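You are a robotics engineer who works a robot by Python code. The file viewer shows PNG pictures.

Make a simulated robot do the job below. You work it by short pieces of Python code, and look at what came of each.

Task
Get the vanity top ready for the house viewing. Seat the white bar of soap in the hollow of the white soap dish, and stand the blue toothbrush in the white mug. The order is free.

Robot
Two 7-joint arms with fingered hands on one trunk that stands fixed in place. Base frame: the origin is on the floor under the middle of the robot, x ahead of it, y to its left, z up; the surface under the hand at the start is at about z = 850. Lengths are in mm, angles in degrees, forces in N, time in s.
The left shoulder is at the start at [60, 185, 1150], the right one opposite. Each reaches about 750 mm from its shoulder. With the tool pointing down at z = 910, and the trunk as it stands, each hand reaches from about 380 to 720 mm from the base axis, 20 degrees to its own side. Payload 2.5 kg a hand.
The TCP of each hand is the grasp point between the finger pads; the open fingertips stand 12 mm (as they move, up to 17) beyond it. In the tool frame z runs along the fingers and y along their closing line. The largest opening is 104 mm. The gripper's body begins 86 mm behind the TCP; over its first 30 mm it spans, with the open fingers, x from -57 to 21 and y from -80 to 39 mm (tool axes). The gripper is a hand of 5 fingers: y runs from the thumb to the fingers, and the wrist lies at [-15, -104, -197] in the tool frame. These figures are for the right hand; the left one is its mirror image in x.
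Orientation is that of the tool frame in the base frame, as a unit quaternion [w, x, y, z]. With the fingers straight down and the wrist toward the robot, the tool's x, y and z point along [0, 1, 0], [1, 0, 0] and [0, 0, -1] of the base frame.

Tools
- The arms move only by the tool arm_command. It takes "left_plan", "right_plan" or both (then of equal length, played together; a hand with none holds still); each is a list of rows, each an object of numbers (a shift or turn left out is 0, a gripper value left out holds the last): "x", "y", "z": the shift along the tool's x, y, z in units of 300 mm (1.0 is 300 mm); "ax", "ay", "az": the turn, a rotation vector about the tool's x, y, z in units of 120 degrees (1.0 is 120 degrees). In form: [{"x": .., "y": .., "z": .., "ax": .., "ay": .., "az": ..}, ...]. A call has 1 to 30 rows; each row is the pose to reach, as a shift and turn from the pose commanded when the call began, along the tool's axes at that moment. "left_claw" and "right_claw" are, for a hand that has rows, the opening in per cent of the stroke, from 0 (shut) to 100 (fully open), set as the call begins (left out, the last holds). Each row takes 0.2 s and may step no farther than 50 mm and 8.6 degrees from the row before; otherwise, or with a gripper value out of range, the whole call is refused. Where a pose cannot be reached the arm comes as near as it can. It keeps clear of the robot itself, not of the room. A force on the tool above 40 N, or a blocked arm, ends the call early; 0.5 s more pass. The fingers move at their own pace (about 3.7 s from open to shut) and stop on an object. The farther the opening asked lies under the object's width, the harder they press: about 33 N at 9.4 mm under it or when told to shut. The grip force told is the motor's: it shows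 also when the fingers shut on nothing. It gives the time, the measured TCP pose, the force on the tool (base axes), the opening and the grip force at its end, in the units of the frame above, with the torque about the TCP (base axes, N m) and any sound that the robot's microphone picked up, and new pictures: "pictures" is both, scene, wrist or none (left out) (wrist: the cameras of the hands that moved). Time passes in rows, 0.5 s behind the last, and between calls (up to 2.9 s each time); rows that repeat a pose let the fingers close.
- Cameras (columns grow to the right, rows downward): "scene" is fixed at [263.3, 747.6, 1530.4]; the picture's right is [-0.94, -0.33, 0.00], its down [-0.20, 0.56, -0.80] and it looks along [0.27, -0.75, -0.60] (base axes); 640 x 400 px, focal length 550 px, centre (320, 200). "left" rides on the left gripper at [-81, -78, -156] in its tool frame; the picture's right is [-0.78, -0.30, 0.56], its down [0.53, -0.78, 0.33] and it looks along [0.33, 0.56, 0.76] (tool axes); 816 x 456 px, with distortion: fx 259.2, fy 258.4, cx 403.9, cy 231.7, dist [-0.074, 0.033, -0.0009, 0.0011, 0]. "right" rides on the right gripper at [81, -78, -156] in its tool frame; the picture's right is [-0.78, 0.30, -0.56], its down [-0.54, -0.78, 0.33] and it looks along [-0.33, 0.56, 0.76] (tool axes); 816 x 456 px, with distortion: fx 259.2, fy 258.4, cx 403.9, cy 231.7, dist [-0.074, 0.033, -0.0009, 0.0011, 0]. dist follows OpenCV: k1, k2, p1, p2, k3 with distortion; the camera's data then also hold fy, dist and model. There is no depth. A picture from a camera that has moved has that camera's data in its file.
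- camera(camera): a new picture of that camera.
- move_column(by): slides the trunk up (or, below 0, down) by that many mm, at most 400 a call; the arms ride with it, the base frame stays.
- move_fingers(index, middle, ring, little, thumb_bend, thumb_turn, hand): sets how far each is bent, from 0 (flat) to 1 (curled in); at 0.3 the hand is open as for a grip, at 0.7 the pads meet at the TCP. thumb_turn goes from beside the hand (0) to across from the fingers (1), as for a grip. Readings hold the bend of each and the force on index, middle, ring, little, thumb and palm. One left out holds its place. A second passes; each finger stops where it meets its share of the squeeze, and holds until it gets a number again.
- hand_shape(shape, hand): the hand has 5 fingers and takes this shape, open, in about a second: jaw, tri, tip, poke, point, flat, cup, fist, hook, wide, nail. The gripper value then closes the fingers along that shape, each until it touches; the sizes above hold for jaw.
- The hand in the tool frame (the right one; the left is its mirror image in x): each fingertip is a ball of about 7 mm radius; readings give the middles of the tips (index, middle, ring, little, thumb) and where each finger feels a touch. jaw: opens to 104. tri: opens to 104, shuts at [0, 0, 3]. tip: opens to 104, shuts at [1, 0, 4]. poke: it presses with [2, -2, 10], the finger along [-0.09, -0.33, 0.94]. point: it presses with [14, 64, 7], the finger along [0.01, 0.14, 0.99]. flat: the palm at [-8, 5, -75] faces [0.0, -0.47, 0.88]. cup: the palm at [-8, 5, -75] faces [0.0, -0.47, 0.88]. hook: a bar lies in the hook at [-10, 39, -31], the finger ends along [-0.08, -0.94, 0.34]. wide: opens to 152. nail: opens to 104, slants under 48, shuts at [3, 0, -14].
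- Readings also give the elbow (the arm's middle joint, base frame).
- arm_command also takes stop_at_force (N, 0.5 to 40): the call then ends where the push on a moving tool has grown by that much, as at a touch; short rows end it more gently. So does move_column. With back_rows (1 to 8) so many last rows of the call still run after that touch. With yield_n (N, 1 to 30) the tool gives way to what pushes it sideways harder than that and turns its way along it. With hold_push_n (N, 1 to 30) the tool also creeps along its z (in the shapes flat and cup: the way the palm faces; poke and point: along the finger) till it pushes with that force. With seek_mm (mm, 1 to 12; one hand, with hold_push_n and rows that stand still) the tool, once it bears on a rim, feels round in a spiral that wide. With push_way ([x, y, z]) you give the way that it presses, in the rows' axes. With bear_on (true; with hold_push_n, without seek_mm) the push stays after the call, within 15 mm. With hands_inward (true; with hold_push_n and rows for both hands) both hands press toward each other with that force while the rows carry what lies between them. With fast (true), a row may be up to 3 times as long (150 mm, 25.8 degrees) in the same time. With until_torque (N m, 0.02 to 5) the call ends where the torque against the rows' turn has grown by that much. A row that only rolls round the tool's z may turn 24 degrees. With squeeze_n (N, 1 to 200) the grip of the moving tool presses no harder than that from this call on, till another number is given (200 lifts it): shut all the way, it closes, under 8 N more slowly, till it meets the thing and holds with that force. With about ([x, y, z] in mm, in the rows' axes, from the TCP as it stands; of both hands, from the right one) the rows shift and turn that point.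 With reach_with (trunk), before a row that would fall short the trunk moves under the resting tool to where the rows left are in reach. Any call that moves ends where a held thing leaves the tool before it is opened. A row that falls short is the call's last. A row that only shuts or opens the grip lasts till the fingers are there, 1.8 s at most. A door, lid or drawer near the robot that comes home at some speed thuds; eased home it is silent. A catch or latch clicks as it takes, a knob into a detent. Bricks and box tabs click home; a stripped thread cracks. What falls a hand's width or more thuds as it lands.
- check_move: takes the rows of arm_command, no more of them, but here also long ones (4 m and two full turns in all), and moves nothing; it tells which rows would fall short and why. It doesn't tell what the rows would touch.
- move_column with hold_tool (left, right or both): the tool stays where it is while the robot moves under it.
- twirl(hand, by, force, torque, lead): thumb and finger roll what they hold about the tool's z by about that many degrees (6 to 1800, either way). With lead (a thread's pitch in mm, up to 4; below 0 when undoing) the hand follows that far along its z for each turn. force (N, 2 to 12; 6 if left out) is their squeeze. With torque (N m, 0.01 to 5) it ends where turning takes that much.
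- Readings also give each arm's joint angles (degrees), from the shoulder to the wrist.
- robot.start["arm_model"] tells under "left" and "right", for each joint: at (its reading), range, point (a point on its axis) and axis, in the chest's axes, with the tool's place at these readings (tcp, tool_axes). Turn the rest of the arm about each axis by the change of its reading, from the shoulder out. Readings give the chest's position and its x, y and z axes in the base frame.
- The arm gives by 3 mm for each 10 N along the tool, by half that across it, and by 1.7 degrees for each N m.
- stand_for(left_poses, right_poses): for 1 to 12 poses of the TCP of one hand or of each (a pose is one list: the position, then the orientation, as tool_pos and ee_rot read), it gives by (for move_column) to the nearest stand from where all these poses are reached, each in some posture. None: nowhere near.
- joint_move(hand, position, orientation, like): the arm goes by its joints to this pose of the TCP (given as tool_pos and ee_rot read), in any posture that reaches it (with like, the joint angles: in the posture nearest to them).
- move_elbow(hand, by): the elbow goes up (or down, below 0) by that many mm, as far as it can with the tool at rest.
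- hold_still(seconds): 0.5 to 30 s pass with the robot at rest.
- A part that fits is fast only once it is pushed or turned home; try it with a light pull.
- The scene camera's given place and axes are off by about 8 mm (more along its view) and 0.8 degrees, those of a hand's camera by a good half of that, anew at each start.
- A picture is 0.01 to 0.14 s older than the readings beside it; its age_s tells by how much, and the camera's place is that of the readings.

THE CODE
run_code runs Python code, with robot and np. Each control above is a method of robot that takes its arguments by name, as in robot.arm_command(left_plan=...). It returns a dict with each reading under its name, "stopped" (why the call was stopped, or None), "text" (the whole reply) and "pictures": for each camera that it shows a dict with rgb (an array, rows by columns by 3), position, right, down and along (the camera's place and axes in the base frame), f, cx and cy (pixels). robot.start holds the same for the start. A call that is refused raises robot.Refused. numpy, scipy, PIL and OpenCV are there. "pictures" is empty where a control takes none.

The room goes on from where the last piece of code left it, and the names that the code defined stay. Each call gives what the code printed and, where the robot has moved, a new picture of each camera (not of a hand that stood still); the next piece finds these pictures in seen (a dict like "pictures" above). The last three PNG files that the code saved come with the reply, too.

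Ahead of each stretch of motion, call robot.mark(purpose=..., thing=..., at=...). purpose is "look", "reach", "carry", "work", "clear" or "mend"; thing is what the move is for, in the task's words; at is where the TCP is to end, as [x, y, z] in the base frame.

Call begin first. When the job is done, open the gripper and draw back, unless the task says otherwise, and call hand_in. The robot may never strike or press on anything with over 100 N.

Request:
begin()

```text
The code runs in /workdir/runs/start0.
time_s: 0.0
left_tool_pos: [396.3, 340.2, 1155.1]
left_ee_rot: [-0.001, 0.707, 0.707, -0.001]
left_force: [-0.4, -0.8, 0.0]
left_moment: [0.0, 0.0, 0.04]
left_finger_gap: 103.4
left_finger_force: 0.0
left_shape: jaw
left_bend: [0.3, 0.3, 0.3, 0.3, 0.3, 0.97]
left_finger forces: [0.1, 0.0, 0.0, 0.0, 0.0, 0.1]
left_fingertips: [[-6.1, 57.7, 3.1], [10.6, 59.6, 4.5], [27.9, 59.8, 1.2], [43.0, 57.7, -18.4], [0.6, -58.9, 2.4]]
left_joint angles: [5.4, 109.9, 24.7, 105.6, 104.2, -77.6, 23.6]
left_elbow: [69.5, 436.1, 1248.4]
right_tool_pos: [514.8, -98.6, 1150.0]
right_ee_rot: [0.0, 0.708, 0.706, -0.001]
right_force: [-0.2, 0.6, 0.2]
right_moment: [0.06, 0.02, -0.02]
right_finger_gap: 103.9
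right_finger_force: 0.0
right_shape: jaw
right_bend: [0.3, 0.3, 0.3, 0.3, 0.3, 0.97]
right_finger forces: [0.0, 0.1, 0.0, 0.0, 0.0, 0.0]
right_fingertips: [[5.4, 58.0, 3.4], [-10.9, 59.9, 3.0], [-27.6, 58.3, 0.4], [-42.3, 56.7, -19.3], [0.1, -59.2, 2.3]]
right_joint angles: [119.4, 32.5, -89.3, 88.2, -96.4, 86.3, -124.2]
right_elbow: [266.1, -313.2, 1268.1]
trunk travel left (down, up): [-705.0, 145.0]
chest position: [2.9, 1.2, 1149.1]
chest axes: [[1.0, -0.0004, -0.0033], [0.0004, 1.0, -0.0012], [0.0033, 0.0012, 1.0]]
at 0 s; pictures: scene, right, left
```

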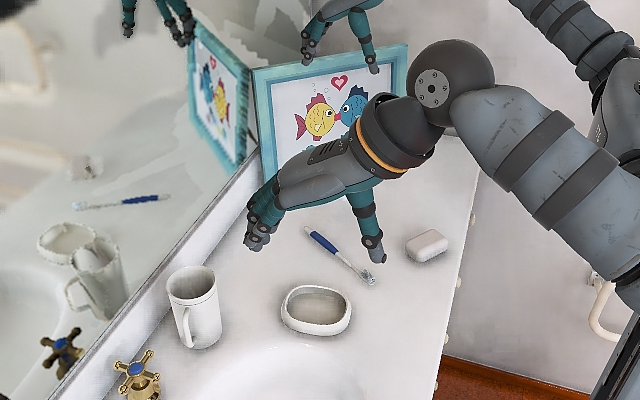

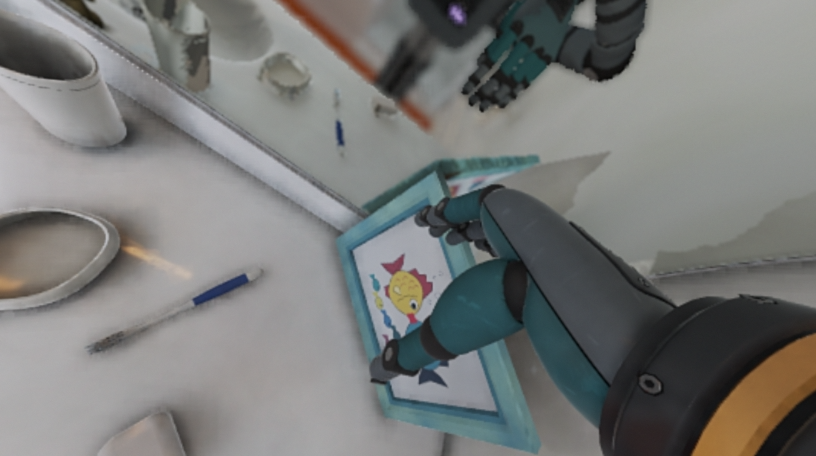

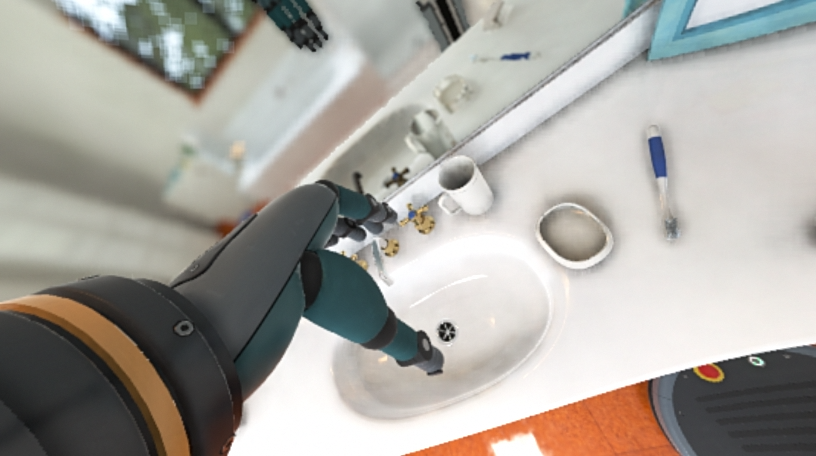

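```python
from PIL import Image
import cv2
S=robot.start
print(S.keys())
for k,p in S['pictures'].items():
    print(k,{a:(b if a!='rgb' else b.shape) for a,b in p.items()})
print(S['arm_model'])
P0=S['pictures']
def crop(p,x0,y0,x1,y1,s,name):
    im=Image.fromarray(p['rgb']).crop((x0,y0,x1,y1)).resize((int((x1-x0)*s),int((y1-y0)*s)),Image.BICUBIC)
    im.save(name)
crop(P0['scene'],140,190,480,380,4,'a.png')
crop(P0['left'],416,90,816,310,3.5,'b.png')
crop(P0['right'],0,0,408,456,2.5,'c.png')
```

```text
dict_keys(['stopped', 'text', 'time_s', 'left_tool_pos', 'left_ee_rot', 'left_force', 'left_moment', 'left_finger_gap', 'left_finger_force', 'left_shape', 'left_bend', 'left_finger forces', 'left_fingertips', 'left_joint angles', 'left_elbow', 'right_tool_pos', 'right_ee_rot', 'right_force', 'right_moment', 'right_finger_gap', 'right_finger_force', 'right_shape', 'right_bend', 'right_finger forces', 'right_fingertips', 'right_joint angles', 'right_elbow', 'trunk travel left (down, up)', 'chest position', 'chest axes', 'pictures', 'arm_model'])
scene {'position': array([ 263.3,  747.6, 1530.4]), 'right': array([-0.9426, -0.334 ,  0.    ]), 'down': array([-0.2002,  0.5648, -0.8006]), 'along': array([ 0.2674, -0.7546, -0.5992]), 'f': 549.5, 'cx': 320.0, 'cy': 200.0, 'age_s': 0.12, 'rgb': (400, 640, 3)}
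right {'position': array([ 437.4,  -16.3, 1304.5]), 'right': array([ 0.2968, -0.7764,  0.5561]), 'down': array([-0.7778, -0.5344, -0.3309]), 'along': array([ 0.554 , -0.3343, -0.7624]), 'f': 259.2, 'cx': 403.9, 'cy': 231.7, 'fy': 258.4, 'dist': array([-0.074 ,  0.033 , -0.0009,  0.0011,  0.    ]), 'model': 'radial', 'age_s': 0.028, 'rgb': (456, 816, 3)}
left {'position': array([ 319.1,  260.3, 1312. ]), 'right': array([-0.298 , -0.776 , -0.5559]), 'down': array([-0.776 ,  0.536 , -0.3323]), 'along': array([ 0.5558,  0.3324, -0.7619]), 'f': 259.2, 'cx': 403.9, 'cy': 231.7, 'fy': 258.4, 'dist': array([-0.074 ,  0.033 , -0.0009,  0.0011,  0.    ]), 'model': 'radial', 'age_s': 0.048, 'rgb': (456, 816, 3)}
{'left': {'at': [5.42, 109.9, 24.74, 105.63, 104.24, -77.56, 23.57], 'range': [[-66.0, 170.0], [-23.0, 147.0], [-147.0, 147.0], [2.0, 144.0], [-164.0, 164.0], [-115.0, 115.0], [-172.0, 172.0]], 'point': [[56.2, 123.5, 0.3], [56.2, 183.7, 0.4], [53.5, 259.8, 27.9], [64.6, 434.6, 101.7], [137.3, 420.0, 141.1], [283.4, 352.2, 205.4], [316.8, 352.3, 161.7]], 'axis': [[0.0, -1.0, -0.0012], [0.9952, -0.0001, 0.0976], [0.0332, -0.9399, -0.3399], [0.4998, 0.3101, -0.8087], [-0.8424, 0.3909, -0.3708], [-0.3179, -0.9163, -0.2438], [-0.6063, -0.0012, 0.7952]], 'slides': [False, False, False, False, False, False, False], 'tcp': [389.0, 337.5, 8.7], 'tool_axes': [[0.0, 1.0, 0.0015], [1.0, 0.0, 0.0056], [0.0056, 0.0015, -1.0]]}, 'right': {'at': [119.35, 32.54, -89.34, 88.18, -96.45, 86.28, -124.16], 'range': [[-66.0, 170.0], [-23.0, 147.0], [-147.0, 147.0], [2.0, 144.0], [-164.0, 164.0], [-115.0, 115.0], [-172.0, 172.0]], 'point': [[56.2, -126.1, 0.0], [56.2, -186.3, -0.1], [115.6, -230.0, 33.5], [263.5, -314.9, 117.5], [317.5, -258.8, 149.2], [401.7, -115.8, 199.4], [435.0, -115.7, 155.6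]], 'axis': [[0.0, -1.0, -0.0012], [0.4931, 0.001, -0.87], [0.7334, -0.5384, 0.415], [-0.4984, -0.0107, 0.8669], [0.4854, 0.8251, 0.2892], [-0.6578, 0.5626, -0.5008], [0.6062, 0.0008, -0.7953]], 'slides': [False, False, False, False, False, False, False], 'tcp': [507.2, -100.5, 2.7], 'tool_axes': [[0.0006, 1.0, 0.0014], [1.0, -0.0006, 0.0055], [0.0055, 0.0014, -1.0]]}}
at 0 s; pictures: a.png, b.png, c.png
```

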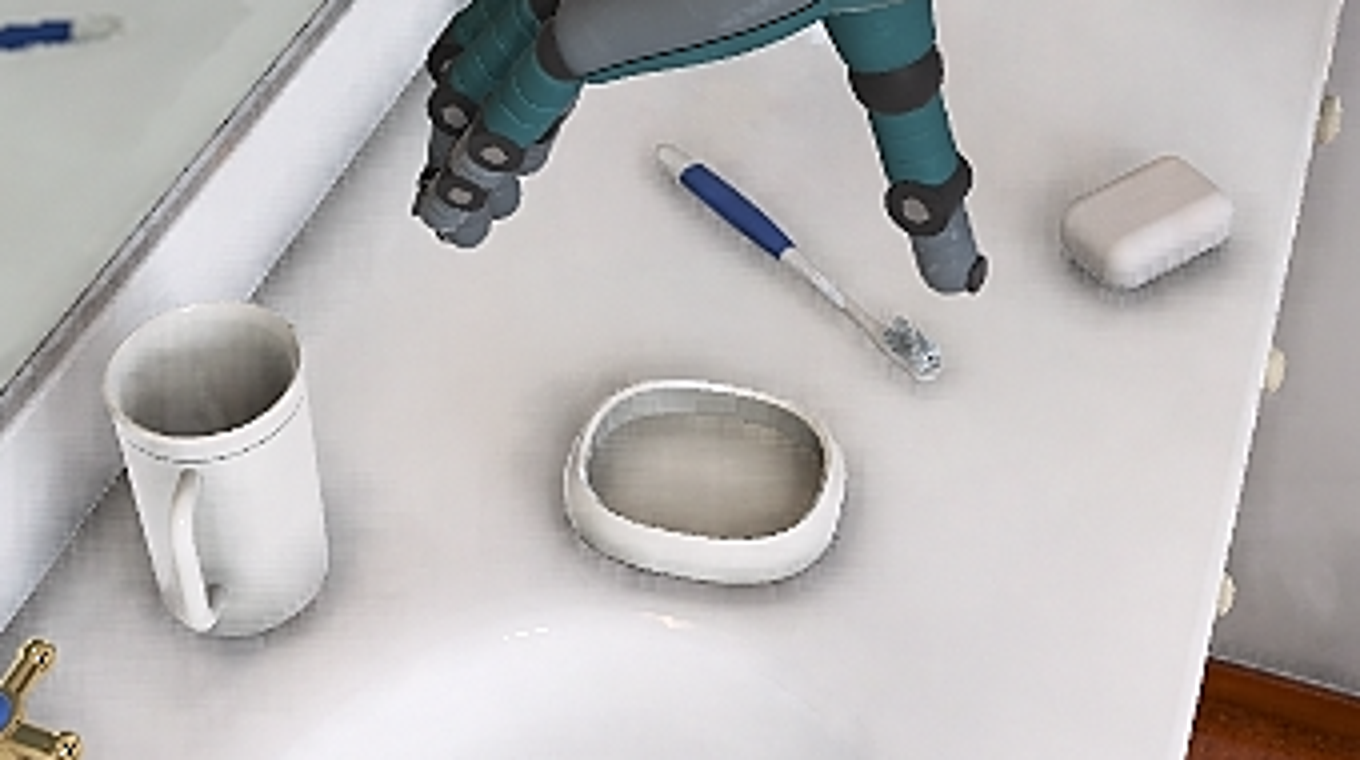

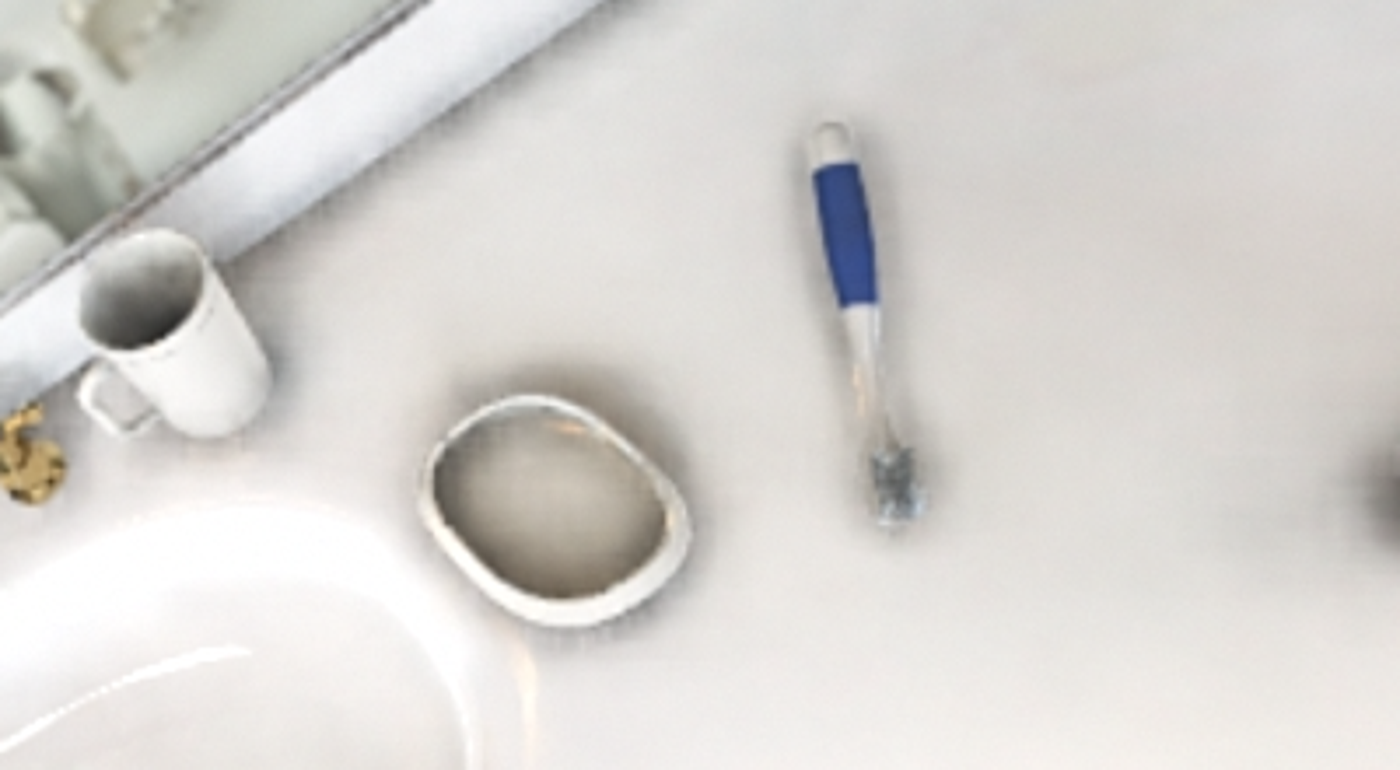

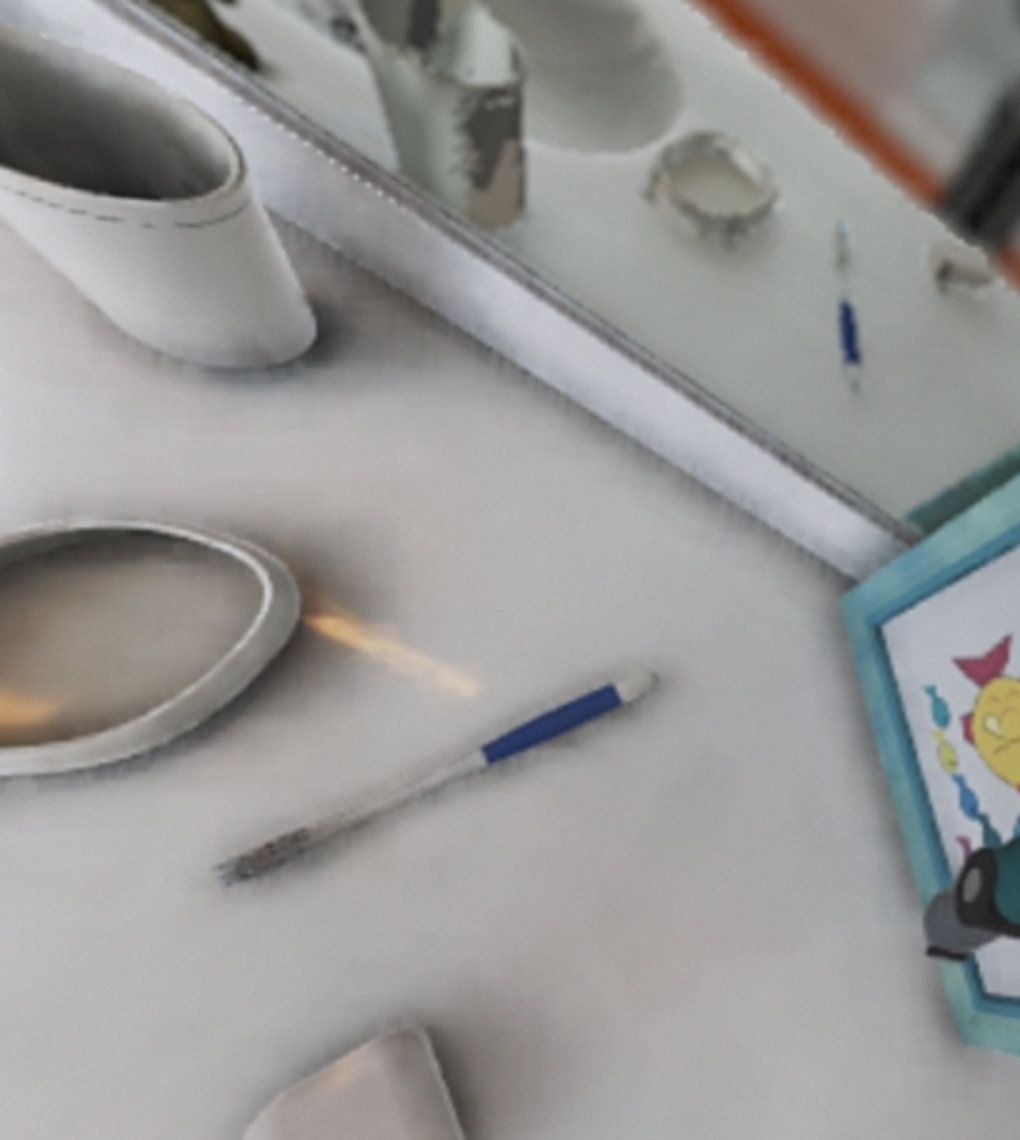

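```python
from scipy.spatial.transform import Rotation as Rot, Slerp
from scipy.optimize import least_squares
np.set_printoptions(precision=1,suppress=True,linewidth=150)
def KD(p):
    K=np.array([[p['f'],0,p['cx']],[0,p.get('fy',p['f']),p['cy']],[0,0,1.]])
    return K,np.array(p.get('dist',np.zeros(5)),float)
def Rc(p): return np.array([p['right'],p['down'],p['along']]).T
def ray(p,uv):
    K,D=KD(p)
    xy=cv2.undistortPointsIter(np.array([[uv]],float),K,D,None,None,(cv2.TERM_CRITERIA_COUNT|cv2.TERM_CRITERIA_EPS,100,1e-9))[0,0]
    d=Rc(p)@np.array([xy[0],xy[1],1.]); return np.array(p['position'],float),d/np.linalg.norm(d)
def proj(p,X):
    K,D=KD(p); X=np.atleast_2d(np.array(X,float))
    Xc=(X-p['position'])@Rc(p)
    return cv2.projectPoints(Xc,np.zeros(3),np.zeros(3),K,D)[0][:,0]
def onz(p,uv,z):
    o,d=ray(p,uv); return o+d*(z-o[2])/d[2]
def tri(obs):
    A=np.zeros((3,3));b=np.zeros(3);rs=[]
    for p,uv in obs:
        o,d=ray(p,uv);M=np.eye(3)-np.outer(d,d);A+=M;b+=M@o;rs.append((o,M))
    X=np.linalg.solve(A,b); return X,np.array([np.linalg.norm(M@(X-o)) for o,M in rs])
sc,L0,R0=P0['scene'],P0['left'],P0['right']
a=lambda x,y:(140+x/4-.5,190+y/4-.5)
b=lambda x,y:(416+x/3.5-.5,90+y/3.5-.5)
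c=lambda x,y:(x/2.5-.5,y/2.5-.5)
pts={'tail':[(sc,a(660,148)),(L0,b(829,122)),(R0,c(655,678))],
'blue0':[(sc,a(688,171)),(L0,b(835,166)),(R0,c(617,695))],
'blue1':[(sc,a(787,251)),(L0,b(859,305)),(R0,c(485,755))],
'headtip':[(sc,a(935,376)),(L0,b(898,527)),(R0,c(218,878))]}
for k,o in pts.items():
    print(k,tri(o),[onz(p,uv,858) for p,uv in o])
print('dish',tri([(sc,a(707,462)),(L0,b(552,502))]))
print('mug rim',tri([(sc,a(204,372)),(L0,b(143,290))]))
for uv in [(1060,222),(1170,152),(1232,195),(1118,258)]:
    print(onz(sc,a(*uv),875))
print('frame',tri([(sc,(251,69)),(R0,(437,172))]),tri([(sc,(408,43)),(R0,(540,452))]))
```

```text
tail (array([552.1,  -5.3, 856.7]), array([10.5,  4.4,  9.1])) [array([563.1,  -9.3, 858. ]), array([549. ,   0.4, 858. ]), array([543.1,  -8.4, 858. ])]
blue0 (array([532.4,   7.7, 857.9]), array([11.2,  5.1,  9.2])) [array([544.5,   2.3, 858. ]), array([529.3,  13.1, 858. ]), array([523.7,   4.2, 858. ])]
blue1 (array([472.4,  45.2, 859.3]), array([9.5, 4.9, 8. ])) [array([482.8,  39.9, 858. ]), array([470.3,  49.6, 858. ]), array([465.4,  41.7, 858. ])]
headtip (array([390.7,  95.4, 857.5]), array([8.4, 5. , 7. ])) [array([399.1,  93.6, 858. ]), array([388.1, 100.2, 858. ]), array([384.9,  91.5, 858. ])]
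dish (array([461. , 189.4, 876.9]), array([6.7, 6.7]))
mug rim (array([622.4, 282.1, 960. ]), array([4.6, 4.6]))
[367.9  -1.4 875. ]
[330.2 -66.9 875. ]
[298.1 -45.8 875. ]
[338.6  13.5 875. ]
frame (array([ 703. , -121.4, 1104.4]), array([8.7, 8.7])) (array([ 445.2, -284.2, 1138.5]), array([3.5, 3.5]))
at 0 s; pictures: none, as the robot has not moved
```

```python
from PIL import ImageDraw
def Rq(q): return Rot.from_quat([q[1],q[2],q[3],q[0]]).as_matrix()
def qR(R):
    q=Rot.from_matrix(R).as_quat(); return [float(q[3]),float(q[0]),float(q[1]),float(q[2])]
def tips(r,h): return np.array(r[h+'_tool_pos'])+np.array(r[h+'_fingertips'])@Rq(r[h+'_ee_rot']).T
def view(p,x0,y0,x1,y1,s,name=None,marks=(),lines=(),balls=(),grid=0,enh=False):
    arr=p['rgb']
    im=Image.fromarray(arr).crop((x0,y0,x1,y1))
    if enh:
        A=np.asarray(im).astype(float); lo,hi=np.percentile(A,[1,99.7]) if enh is True else enh
        im=Image.fromarray(np.clip((A-lo)/(hi-lo)*255,0,255).astype(np.uint8))
    im=im.resize((int((x1-x0)*s),int((y1-y0)*s)),Image.BICUBIC)
    d=ImageDraw.Draw(im); T=lambda uv:((uv[0]+.5-x0)*s,(uv[1]+.5-y0)*s)
    for X in marks:
        u,v=T(proj(p,X)[0]); d.line([u-5,v,u+5,v],fill='red'); d.line([u,v-5,u,v+5],fill='red')
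    for X in balls:
        u,v=T(proj(p,X)[0]); r=7*p['f']/((np.array(X)-p['position'])@p['along'])*s
        d.ellipse([u-r,v-r,u+r,v+r],outline='red')
    for Ln in lines:
        d.line([T(q) for q in proj(p,Ln)],fill='red')
    if name: im.save(name)
    return im
view(sc,220,0,420,280,4,'a.png',balls=list(tips(S,'left'))+list(tips(S,'right')))
view(L0,300,160,480,400,4,'b.png',balls=tips(S,'left'))
view(R0,340,160,540,400,4,'c.png',balls=tips(S,'right'))
```

```text
at 0 s; pictures: a.png, b.png, c.png
```

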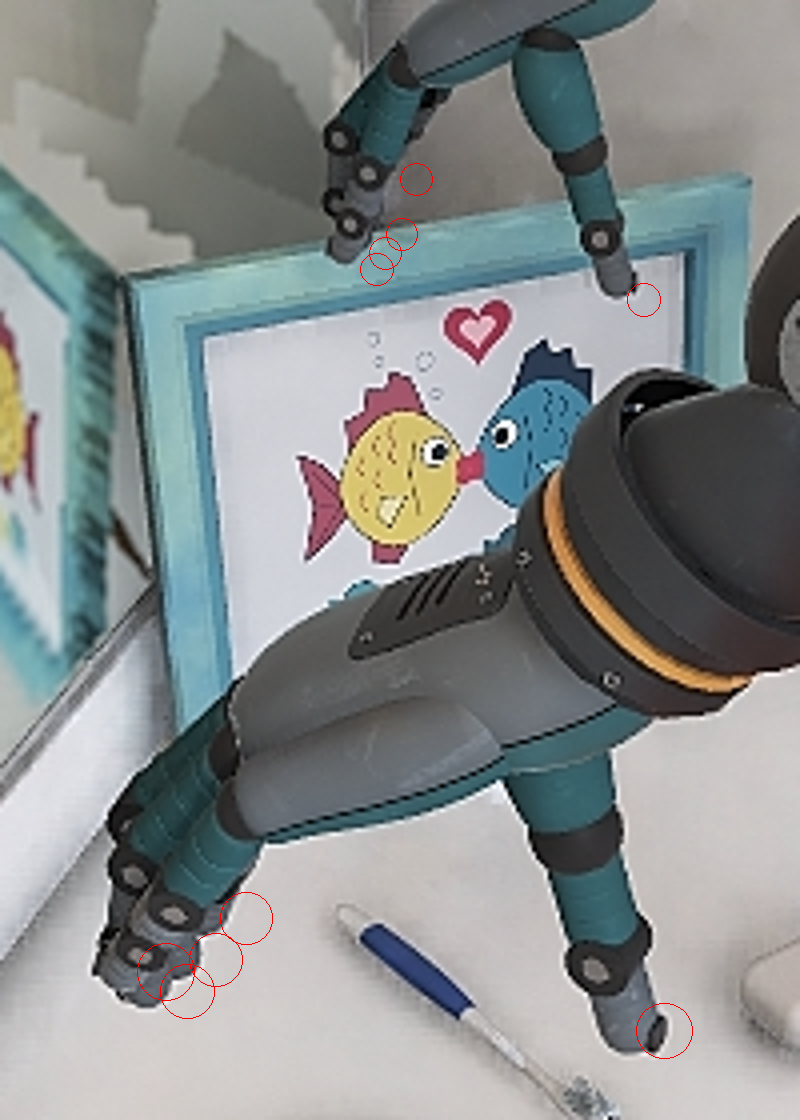

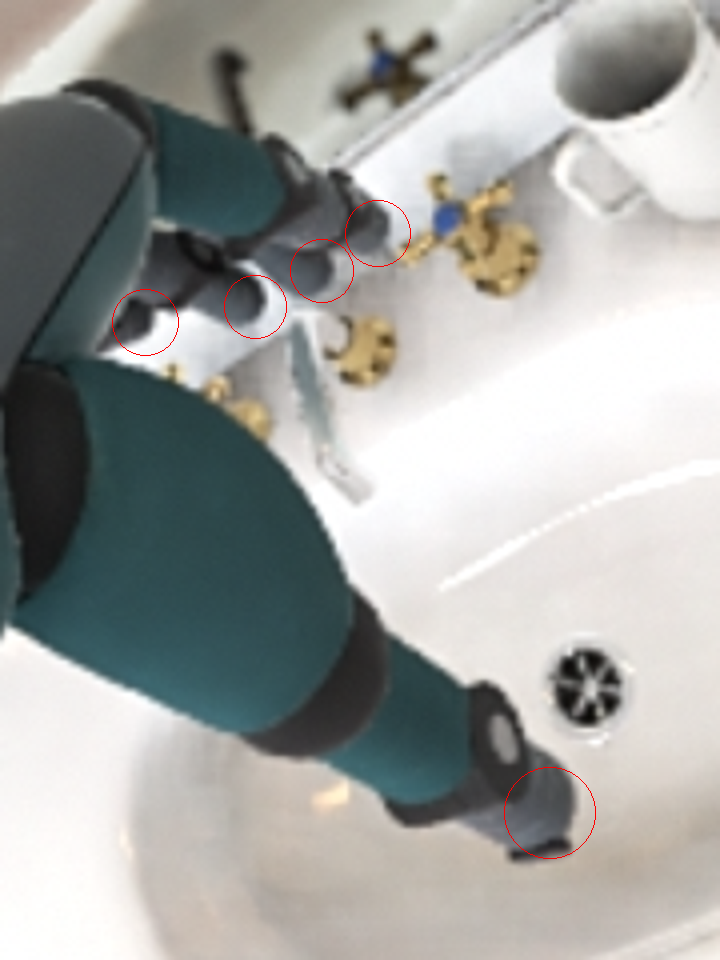

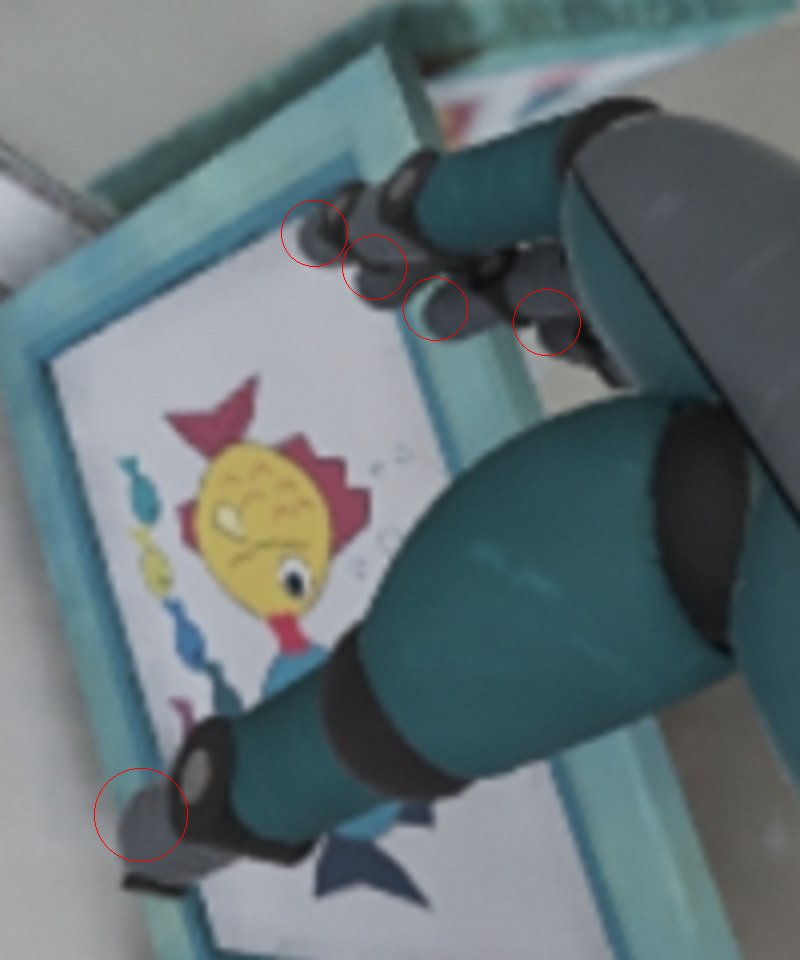

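```python
def avgpic(cam,n=6):
    ps=[robot.camera(camera=cam)['pictures'][cam] for _ in range(n)]
    p=dict(ps[-1]); p['rgb']=np.mean([q['rgb'].astype(float) for q in ps],0).round().astype(np.uint8); return p
sc=avgpic('scene');L0=avgpic('left');R0=avgpic('right')
print(sc['position'],L0['position'],R0['position'])
view(sc,270,215,460,345,7,'a.png')
view(L0,520,110,700,280,7,'b.png')
view(R0,0,190,280,456,4.5,'c.png',enh=(40,200))
```

```text
[ 263.3  747.6 1530.4] [ 319.1  260.3 1312. ] [ 437.4  -16.3 1304.5]
at 0 s; pictures: a.png, b.png, c.png
```

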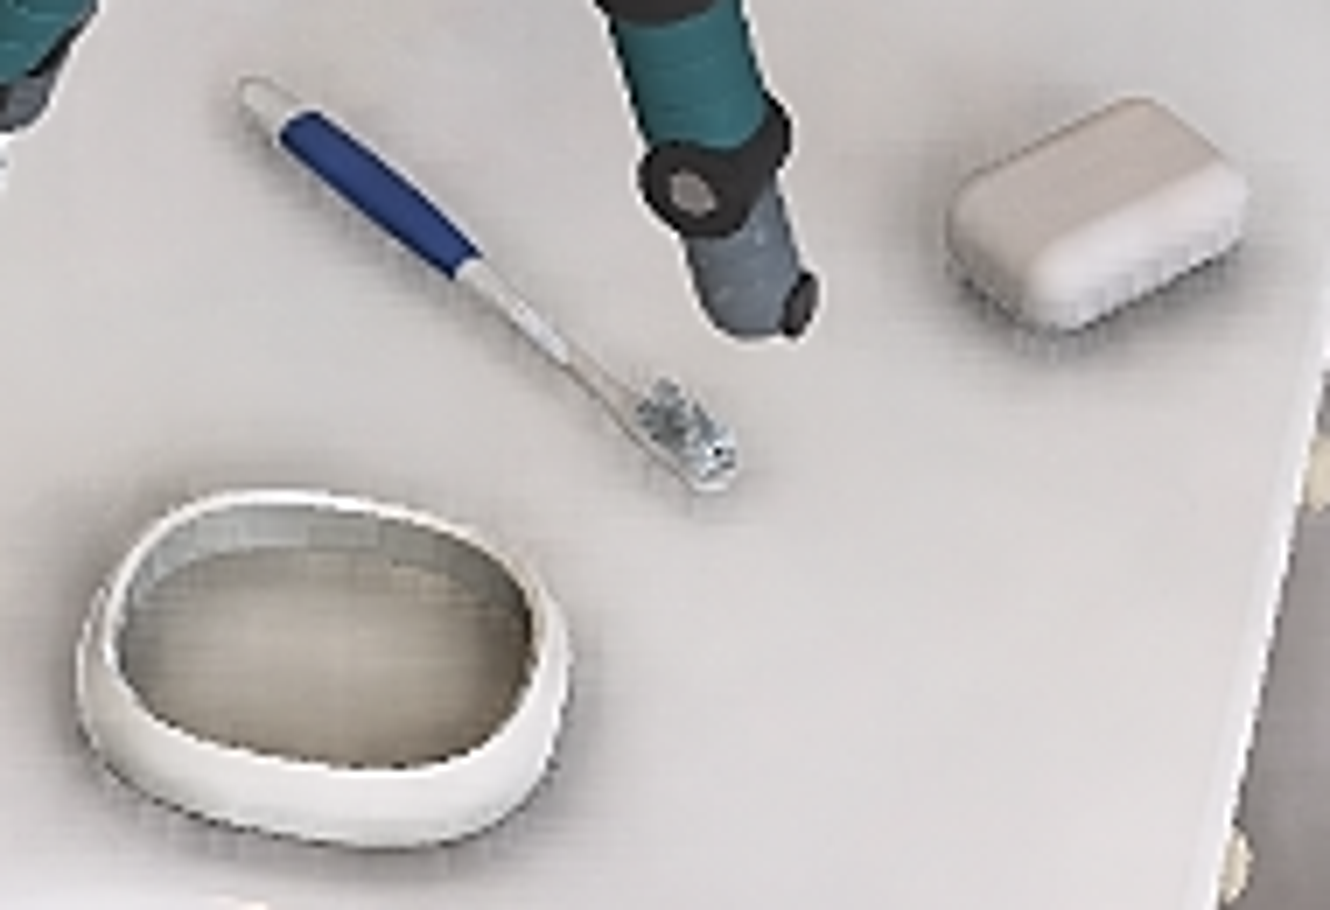

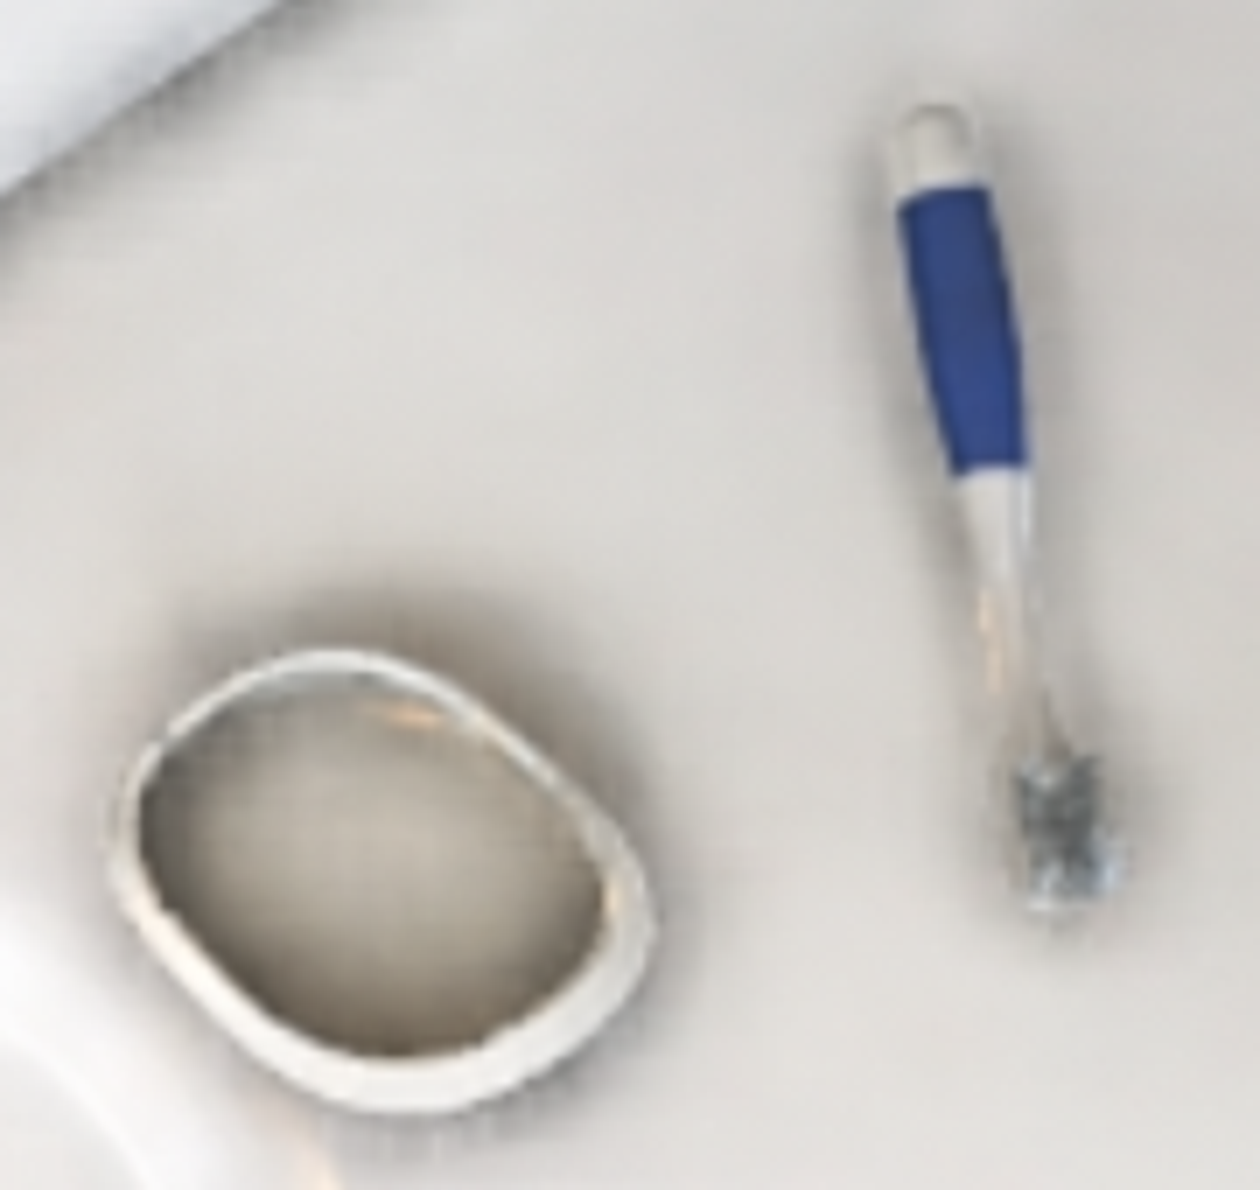

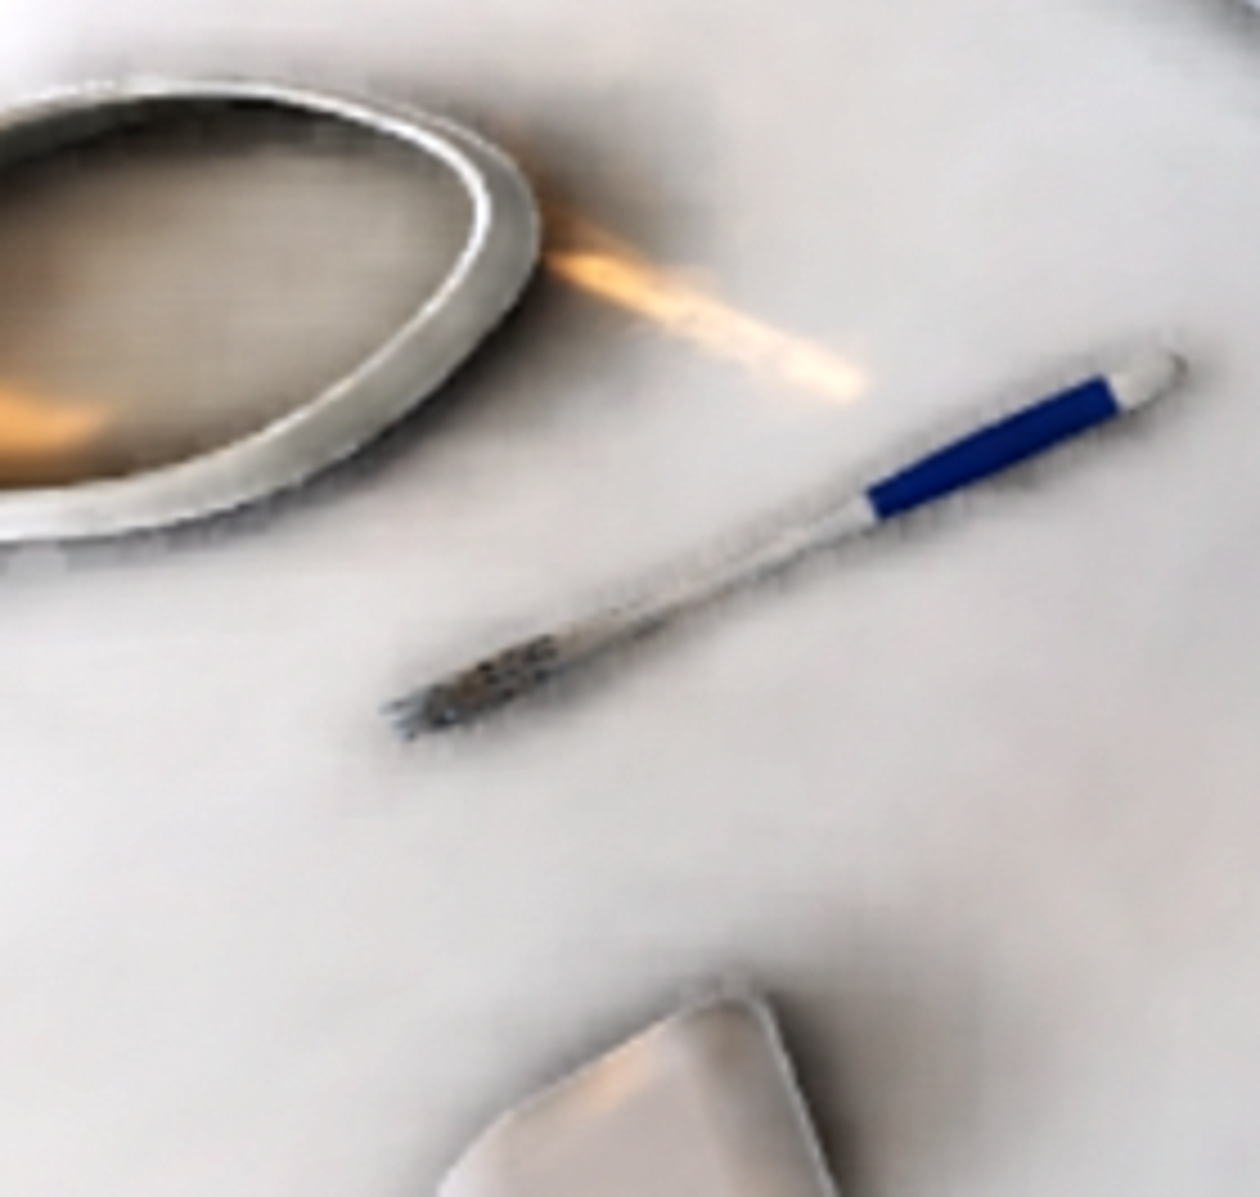

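```python
view(sc,100,250,250,400,7,'a.png')
view(L0,390,140,510,245,9,'b.png')
view(R0,0,0,160,160,6,'c.png',enh=(20,200))
```

```text
at 0 s; pictures: a.png, b.png, c.png
```

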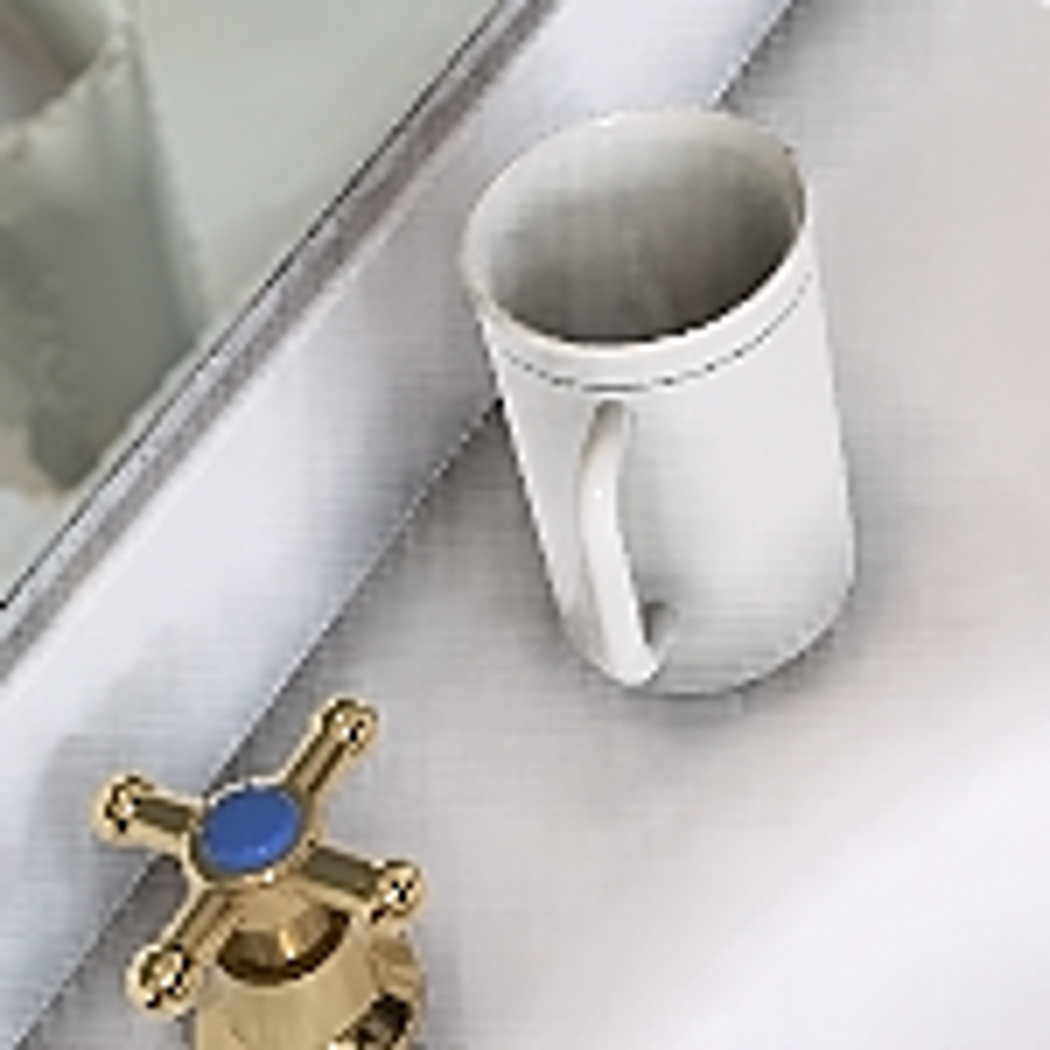

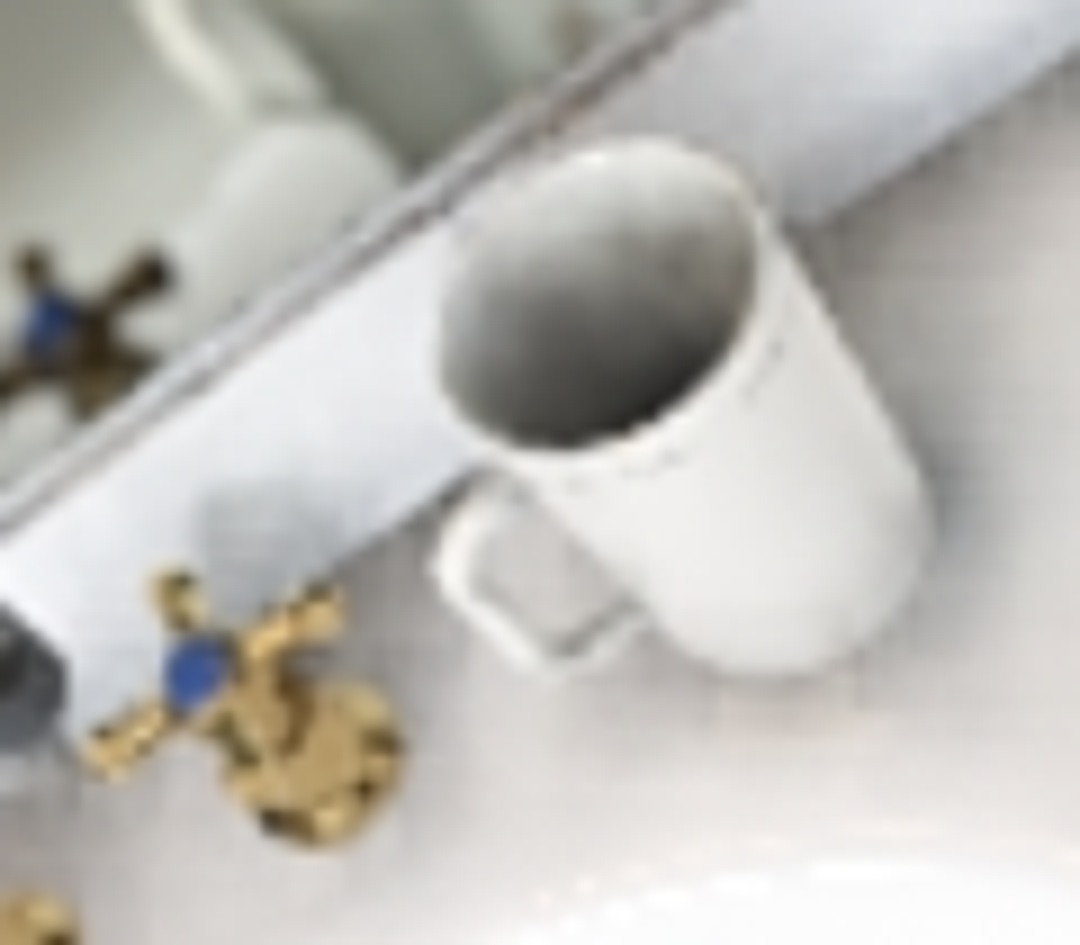

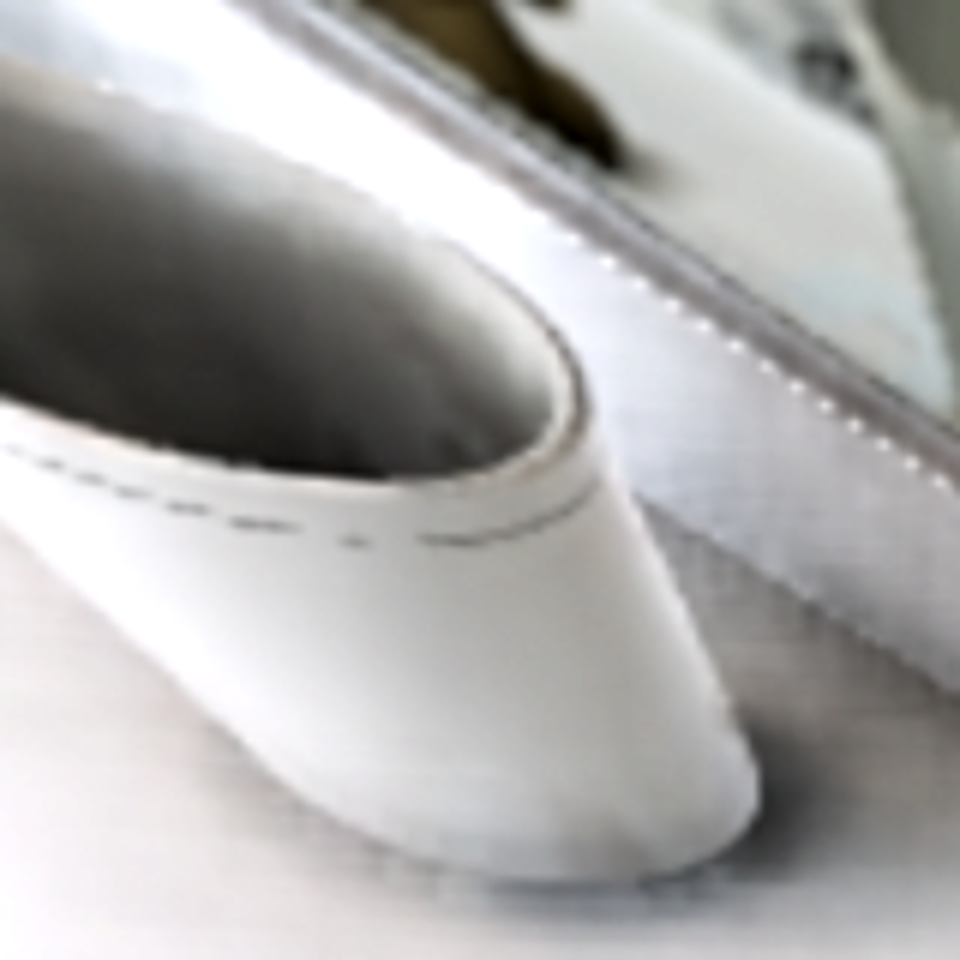

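```python
def cv(x0,y0,s): return lambda x,y:(x0+x/s-.5,y0+y/s-.5)
sc['name']='scene';L0['name']='left';R0['name']='right'
def fix(p,cal=None):
    e=(cal or CAL)[p['name']]; R=Rc(p); q=dict(p)
    U,_,Vt=np.linalg.svd(R); R=U@Vt
    q['position']=p['position']+R@e[:3]; R2=R@Rot.from_rotvec(np.radians(e[3:6])).as_matrix()
    q['right'],q['down'],q['along']=R2.T; return q
s1,l1,r1=cv(270,215,7),cv(520,110,7),cv(0,190,4.5)
s2,l2,r2=cv(100,250,7),cv(390,140,9),cv(0,0,6)
s3,l3,r3=cv(220,0,4),cv(300,160,4),cv(340,160,4)
PT={'blue0':[(sc,s1(293,120)),(L0,l1(945,191)),(R0,r1(1110,394))],
'blue1':[(sc,s1(466,261)),(L0,l1(992,467)),(R0,r1(872,506))],
'tap':[(sc,s2(252,828)),(L0,l2(196,674))],
'eye':[(sc,s3(438,453)),(R0,r3(295,582))],
'picUL':[(sc,s3(203,337))],
'frameUL':[(sc,s3(131,277)),(R0,r3(383,45))]}
del PT['picUL']
CUR={'dish':[(sc,[s1(*u) for u in [(117,655),(135,700),(190,733),(280,757),(380,770),(460,755),(515,705),(535,635),(510,580),(440,532),(350,507),(270,502),(190,523),(140,580)]]),
(L0,[l1(*u) for u in [(138,830),(160,900),(230,975),(310,1040),(400,1058),(490,1038),(570,980),(606,900),(570,815),(500,752),(420,695),(330,672),(240,695),(170,755)]]),
(R0,[r1(*u) for u in [(0,132),(100,105),(220,98),(340,118),(440,160),(476,215),(440,295),(350,375),(230,445),(110,480),(0,490)]])],
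'mug':[(sc,[s2(*u) for u in [(476,265),(510,320),(600,343),(700,325),(775,268),(800,205),(765,143),(680,118),(580,135),(505,190)]]),
(L0,[l2(*u) for u in [(440,360),(480,428),(560,450),(650,420),(725,345),(756,260),(725,180),(640,152)]]),
(R0,[r2(*u) for u in [(0,398),(130,440),(260,470),(400,480),(510,460),(560,400),(520,315),(430,245),(280,165)]])]}
KNOWN=[(sc,s3(615,278),tips(S,'right')[4],1.),(sc,s3(345,247),tips(S,'right')[0],1.),(sc,s3(630,1024),tips(S,'left')[4],1.5)]
def sup(par,n=400):
    x,y,z,A,B,th,m=par; t=np.linspace(0,2*np.pi,n)
    r=(np.abs(np.cos(t)/A)**m+np.abs(np.sin(t)/B)**m)**(-1/m); th=np.radians(th)
    return np.c_[x+r*np.cos(t+th),y+r*np.sin(t+th),np.full(n,z)]
def dpoly(C,U):
    U=np.array(U);A=C[:-1];E=C[1:]-A
    W=U[:,None]-A[None]; t=np.clip((W*E).sum(2)/((E*E).sum(1)+1e-12),0,1); Dv=W-t[...,None]*E
    d=np.linalg.norm(Dv,axis=2); i=d.argmin(1); k=np.arange(len(U))
    return d[k,i]*np.sign(E[i,0]*Dv[k,i,1]-E[i,1]*Dv[k,i,0])
ZP={}
def BA(verbose=True):
    names=list(PT)
    x0=np.r_[np.zeros(18),[455,190,878,48,38,5,2.6],[618,285,960,33],np.concatenate([tri(PT[k])[0] for k in names])]
    def unp(x): return {'scene':x[:6],'left':x[6:12],'right':x[12:18]},x[18:25],x[25:29],dict(zip(names,x[29:].reshape(-1,3)))
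    def res(x):
        cal,dish,mug,X=unp(x); r=[cal['scene']/[5,5,8,.5,.5,.5],cal['left']/[2.7,2.7,4,.3,.3,.3],cal['right']/[2.7,2.7,4,.3,.3,.3]]
        for k in names:
            for p,uv in PT[k]: r.append((proj(fix(p,cal),X[k])[0]-uv)/.6)
        for p,uv,Xk,s in KNOWN: r.append((proj(fix(p,cal),Xk)[0]-uv)/s)
        for k,(z,s) in ZP.items(): r.append([(X[k][2]-z)/s])
        for k,C in (('dish',sup(dish)),('mug',sup([*mug,mug[3],0,2]))):
            for p,U in CUR[k]: r.append(dpoly(proj(fix(p,cal),C),U)/.8)
        return np.concatenate(r)
    o=least_squares(res,x0,loss='soft_l1'); sd=np.sqrt(np.diag(np.linalg.inv(o.jac.T@o.jac)))
    out=unp(o.x)
    if verbose:
        print('cost',o.cost,len(o.fun),'max',np.abs(o.fun).max())
        with np.printoptions(precision=2):
            for u,v in zip(out,unp(sd)): print(u,'\n   sd',v)
    return out
CAL,DISH,MUG,XP=BA()
fs=fix(sc)
for uv in [(950,215),(1135,90),(1250,175),(1055,270)]: print(onz(fs,s1(*uv),873))
print('splash',onz(fs,s2(500,400),850),onz(fs,s2(790,10),850),onz(fix(R0),c(855,580),850))
print('edge',onz(fs,(437,380),850),onz(fs,(478,170),850))
print('frame',tri([(fs,(408,43)),(fix(R0),(540,452))]),onz(fix(R0),(337,239),850),onz(fix(R0),(386,417),850))
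```

```text
code6:28: RuntimeWarning: divide by zero encountered in power
  r=(np.abs(np.cos(t)/A)**m+np.abs(np.sin(t)/B)**m)**(-1/m); th=np.radians(th)
code2:15: RuntimeWarning: invalid value encountered in matmul
  Xc=(X-p['position'])@Rc(p)
cost 10.986169194769895 114 max 1.6382795602351972
{'scene': array([ 2.57, -5.51,  1.61, -0.82,  0.61,  0.14]), 'left': array([ 1.38,  0.47, -2.4 ,  0.04,  0.3 ,  0.02]), 'right': array([-1.41, -0.65,  1.87,  0.25,  0.06, -0.06])} 
   sd {'scene': array([3.47, 3.69, 5.29, 0.27, 0.26, 0.28]), 'left': array([2.54, 2.11, 2.6 , 0.24, 0.34, 0.21]), 'right': array([2.47, 2.18, 2.56, 0.3 , 0.27, 0.2 ])}
[456.36 187.21 870.46  46.32  37.27   5.94   2.62] 
   sd [2.01 2.54 3.86 0.58 0.54 1.49 0.13]
[613.88 280.72 960.68  32.32] 
   sd [2.63 2.39 3.45 0.38]
{'blue0': array([527.7 ,   5.96, 854.63]), 'blue1': array([468.09,  42.94, 854.5 ]), 'tap': array([635.67, 402.37, 909.33]), 'eye': array([ 567.78, -207.72,  990.1 ]), 'frameUL': array([ 683.82, -110.09, 1109.08])} 
   sd {'blue0': array([2.35, 3.41, 4.43]), 'blue1': array([2.09, 3.13, 4.22]), 'tap': array([3.41, 2.87, 4.52]), 'eye': array([2.98, 5.81, 4.81]), 'frameUL': array([3.35, 4.17, 3.04])}
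[351.7   5.4 873. ]
[315.6 -59.1 873. ]
[281.8 -35.2 873. ]
[322.6  16.8 873. ]
splash [684. 251. 850.] [682.8 110.4 850. ] [684.5 -88.7 850. ]
edge [252.2 246.4 850. ] [ 254.5 -314.4  850. ]
frame (array([ 445.4, -351.5, 1098.8]), array([1.5, 1.5])) [665.4 -88.1 850. ] [ 421.9 -307.   850. ]
at 0 s; pictures: none, as the robot has not moved
```

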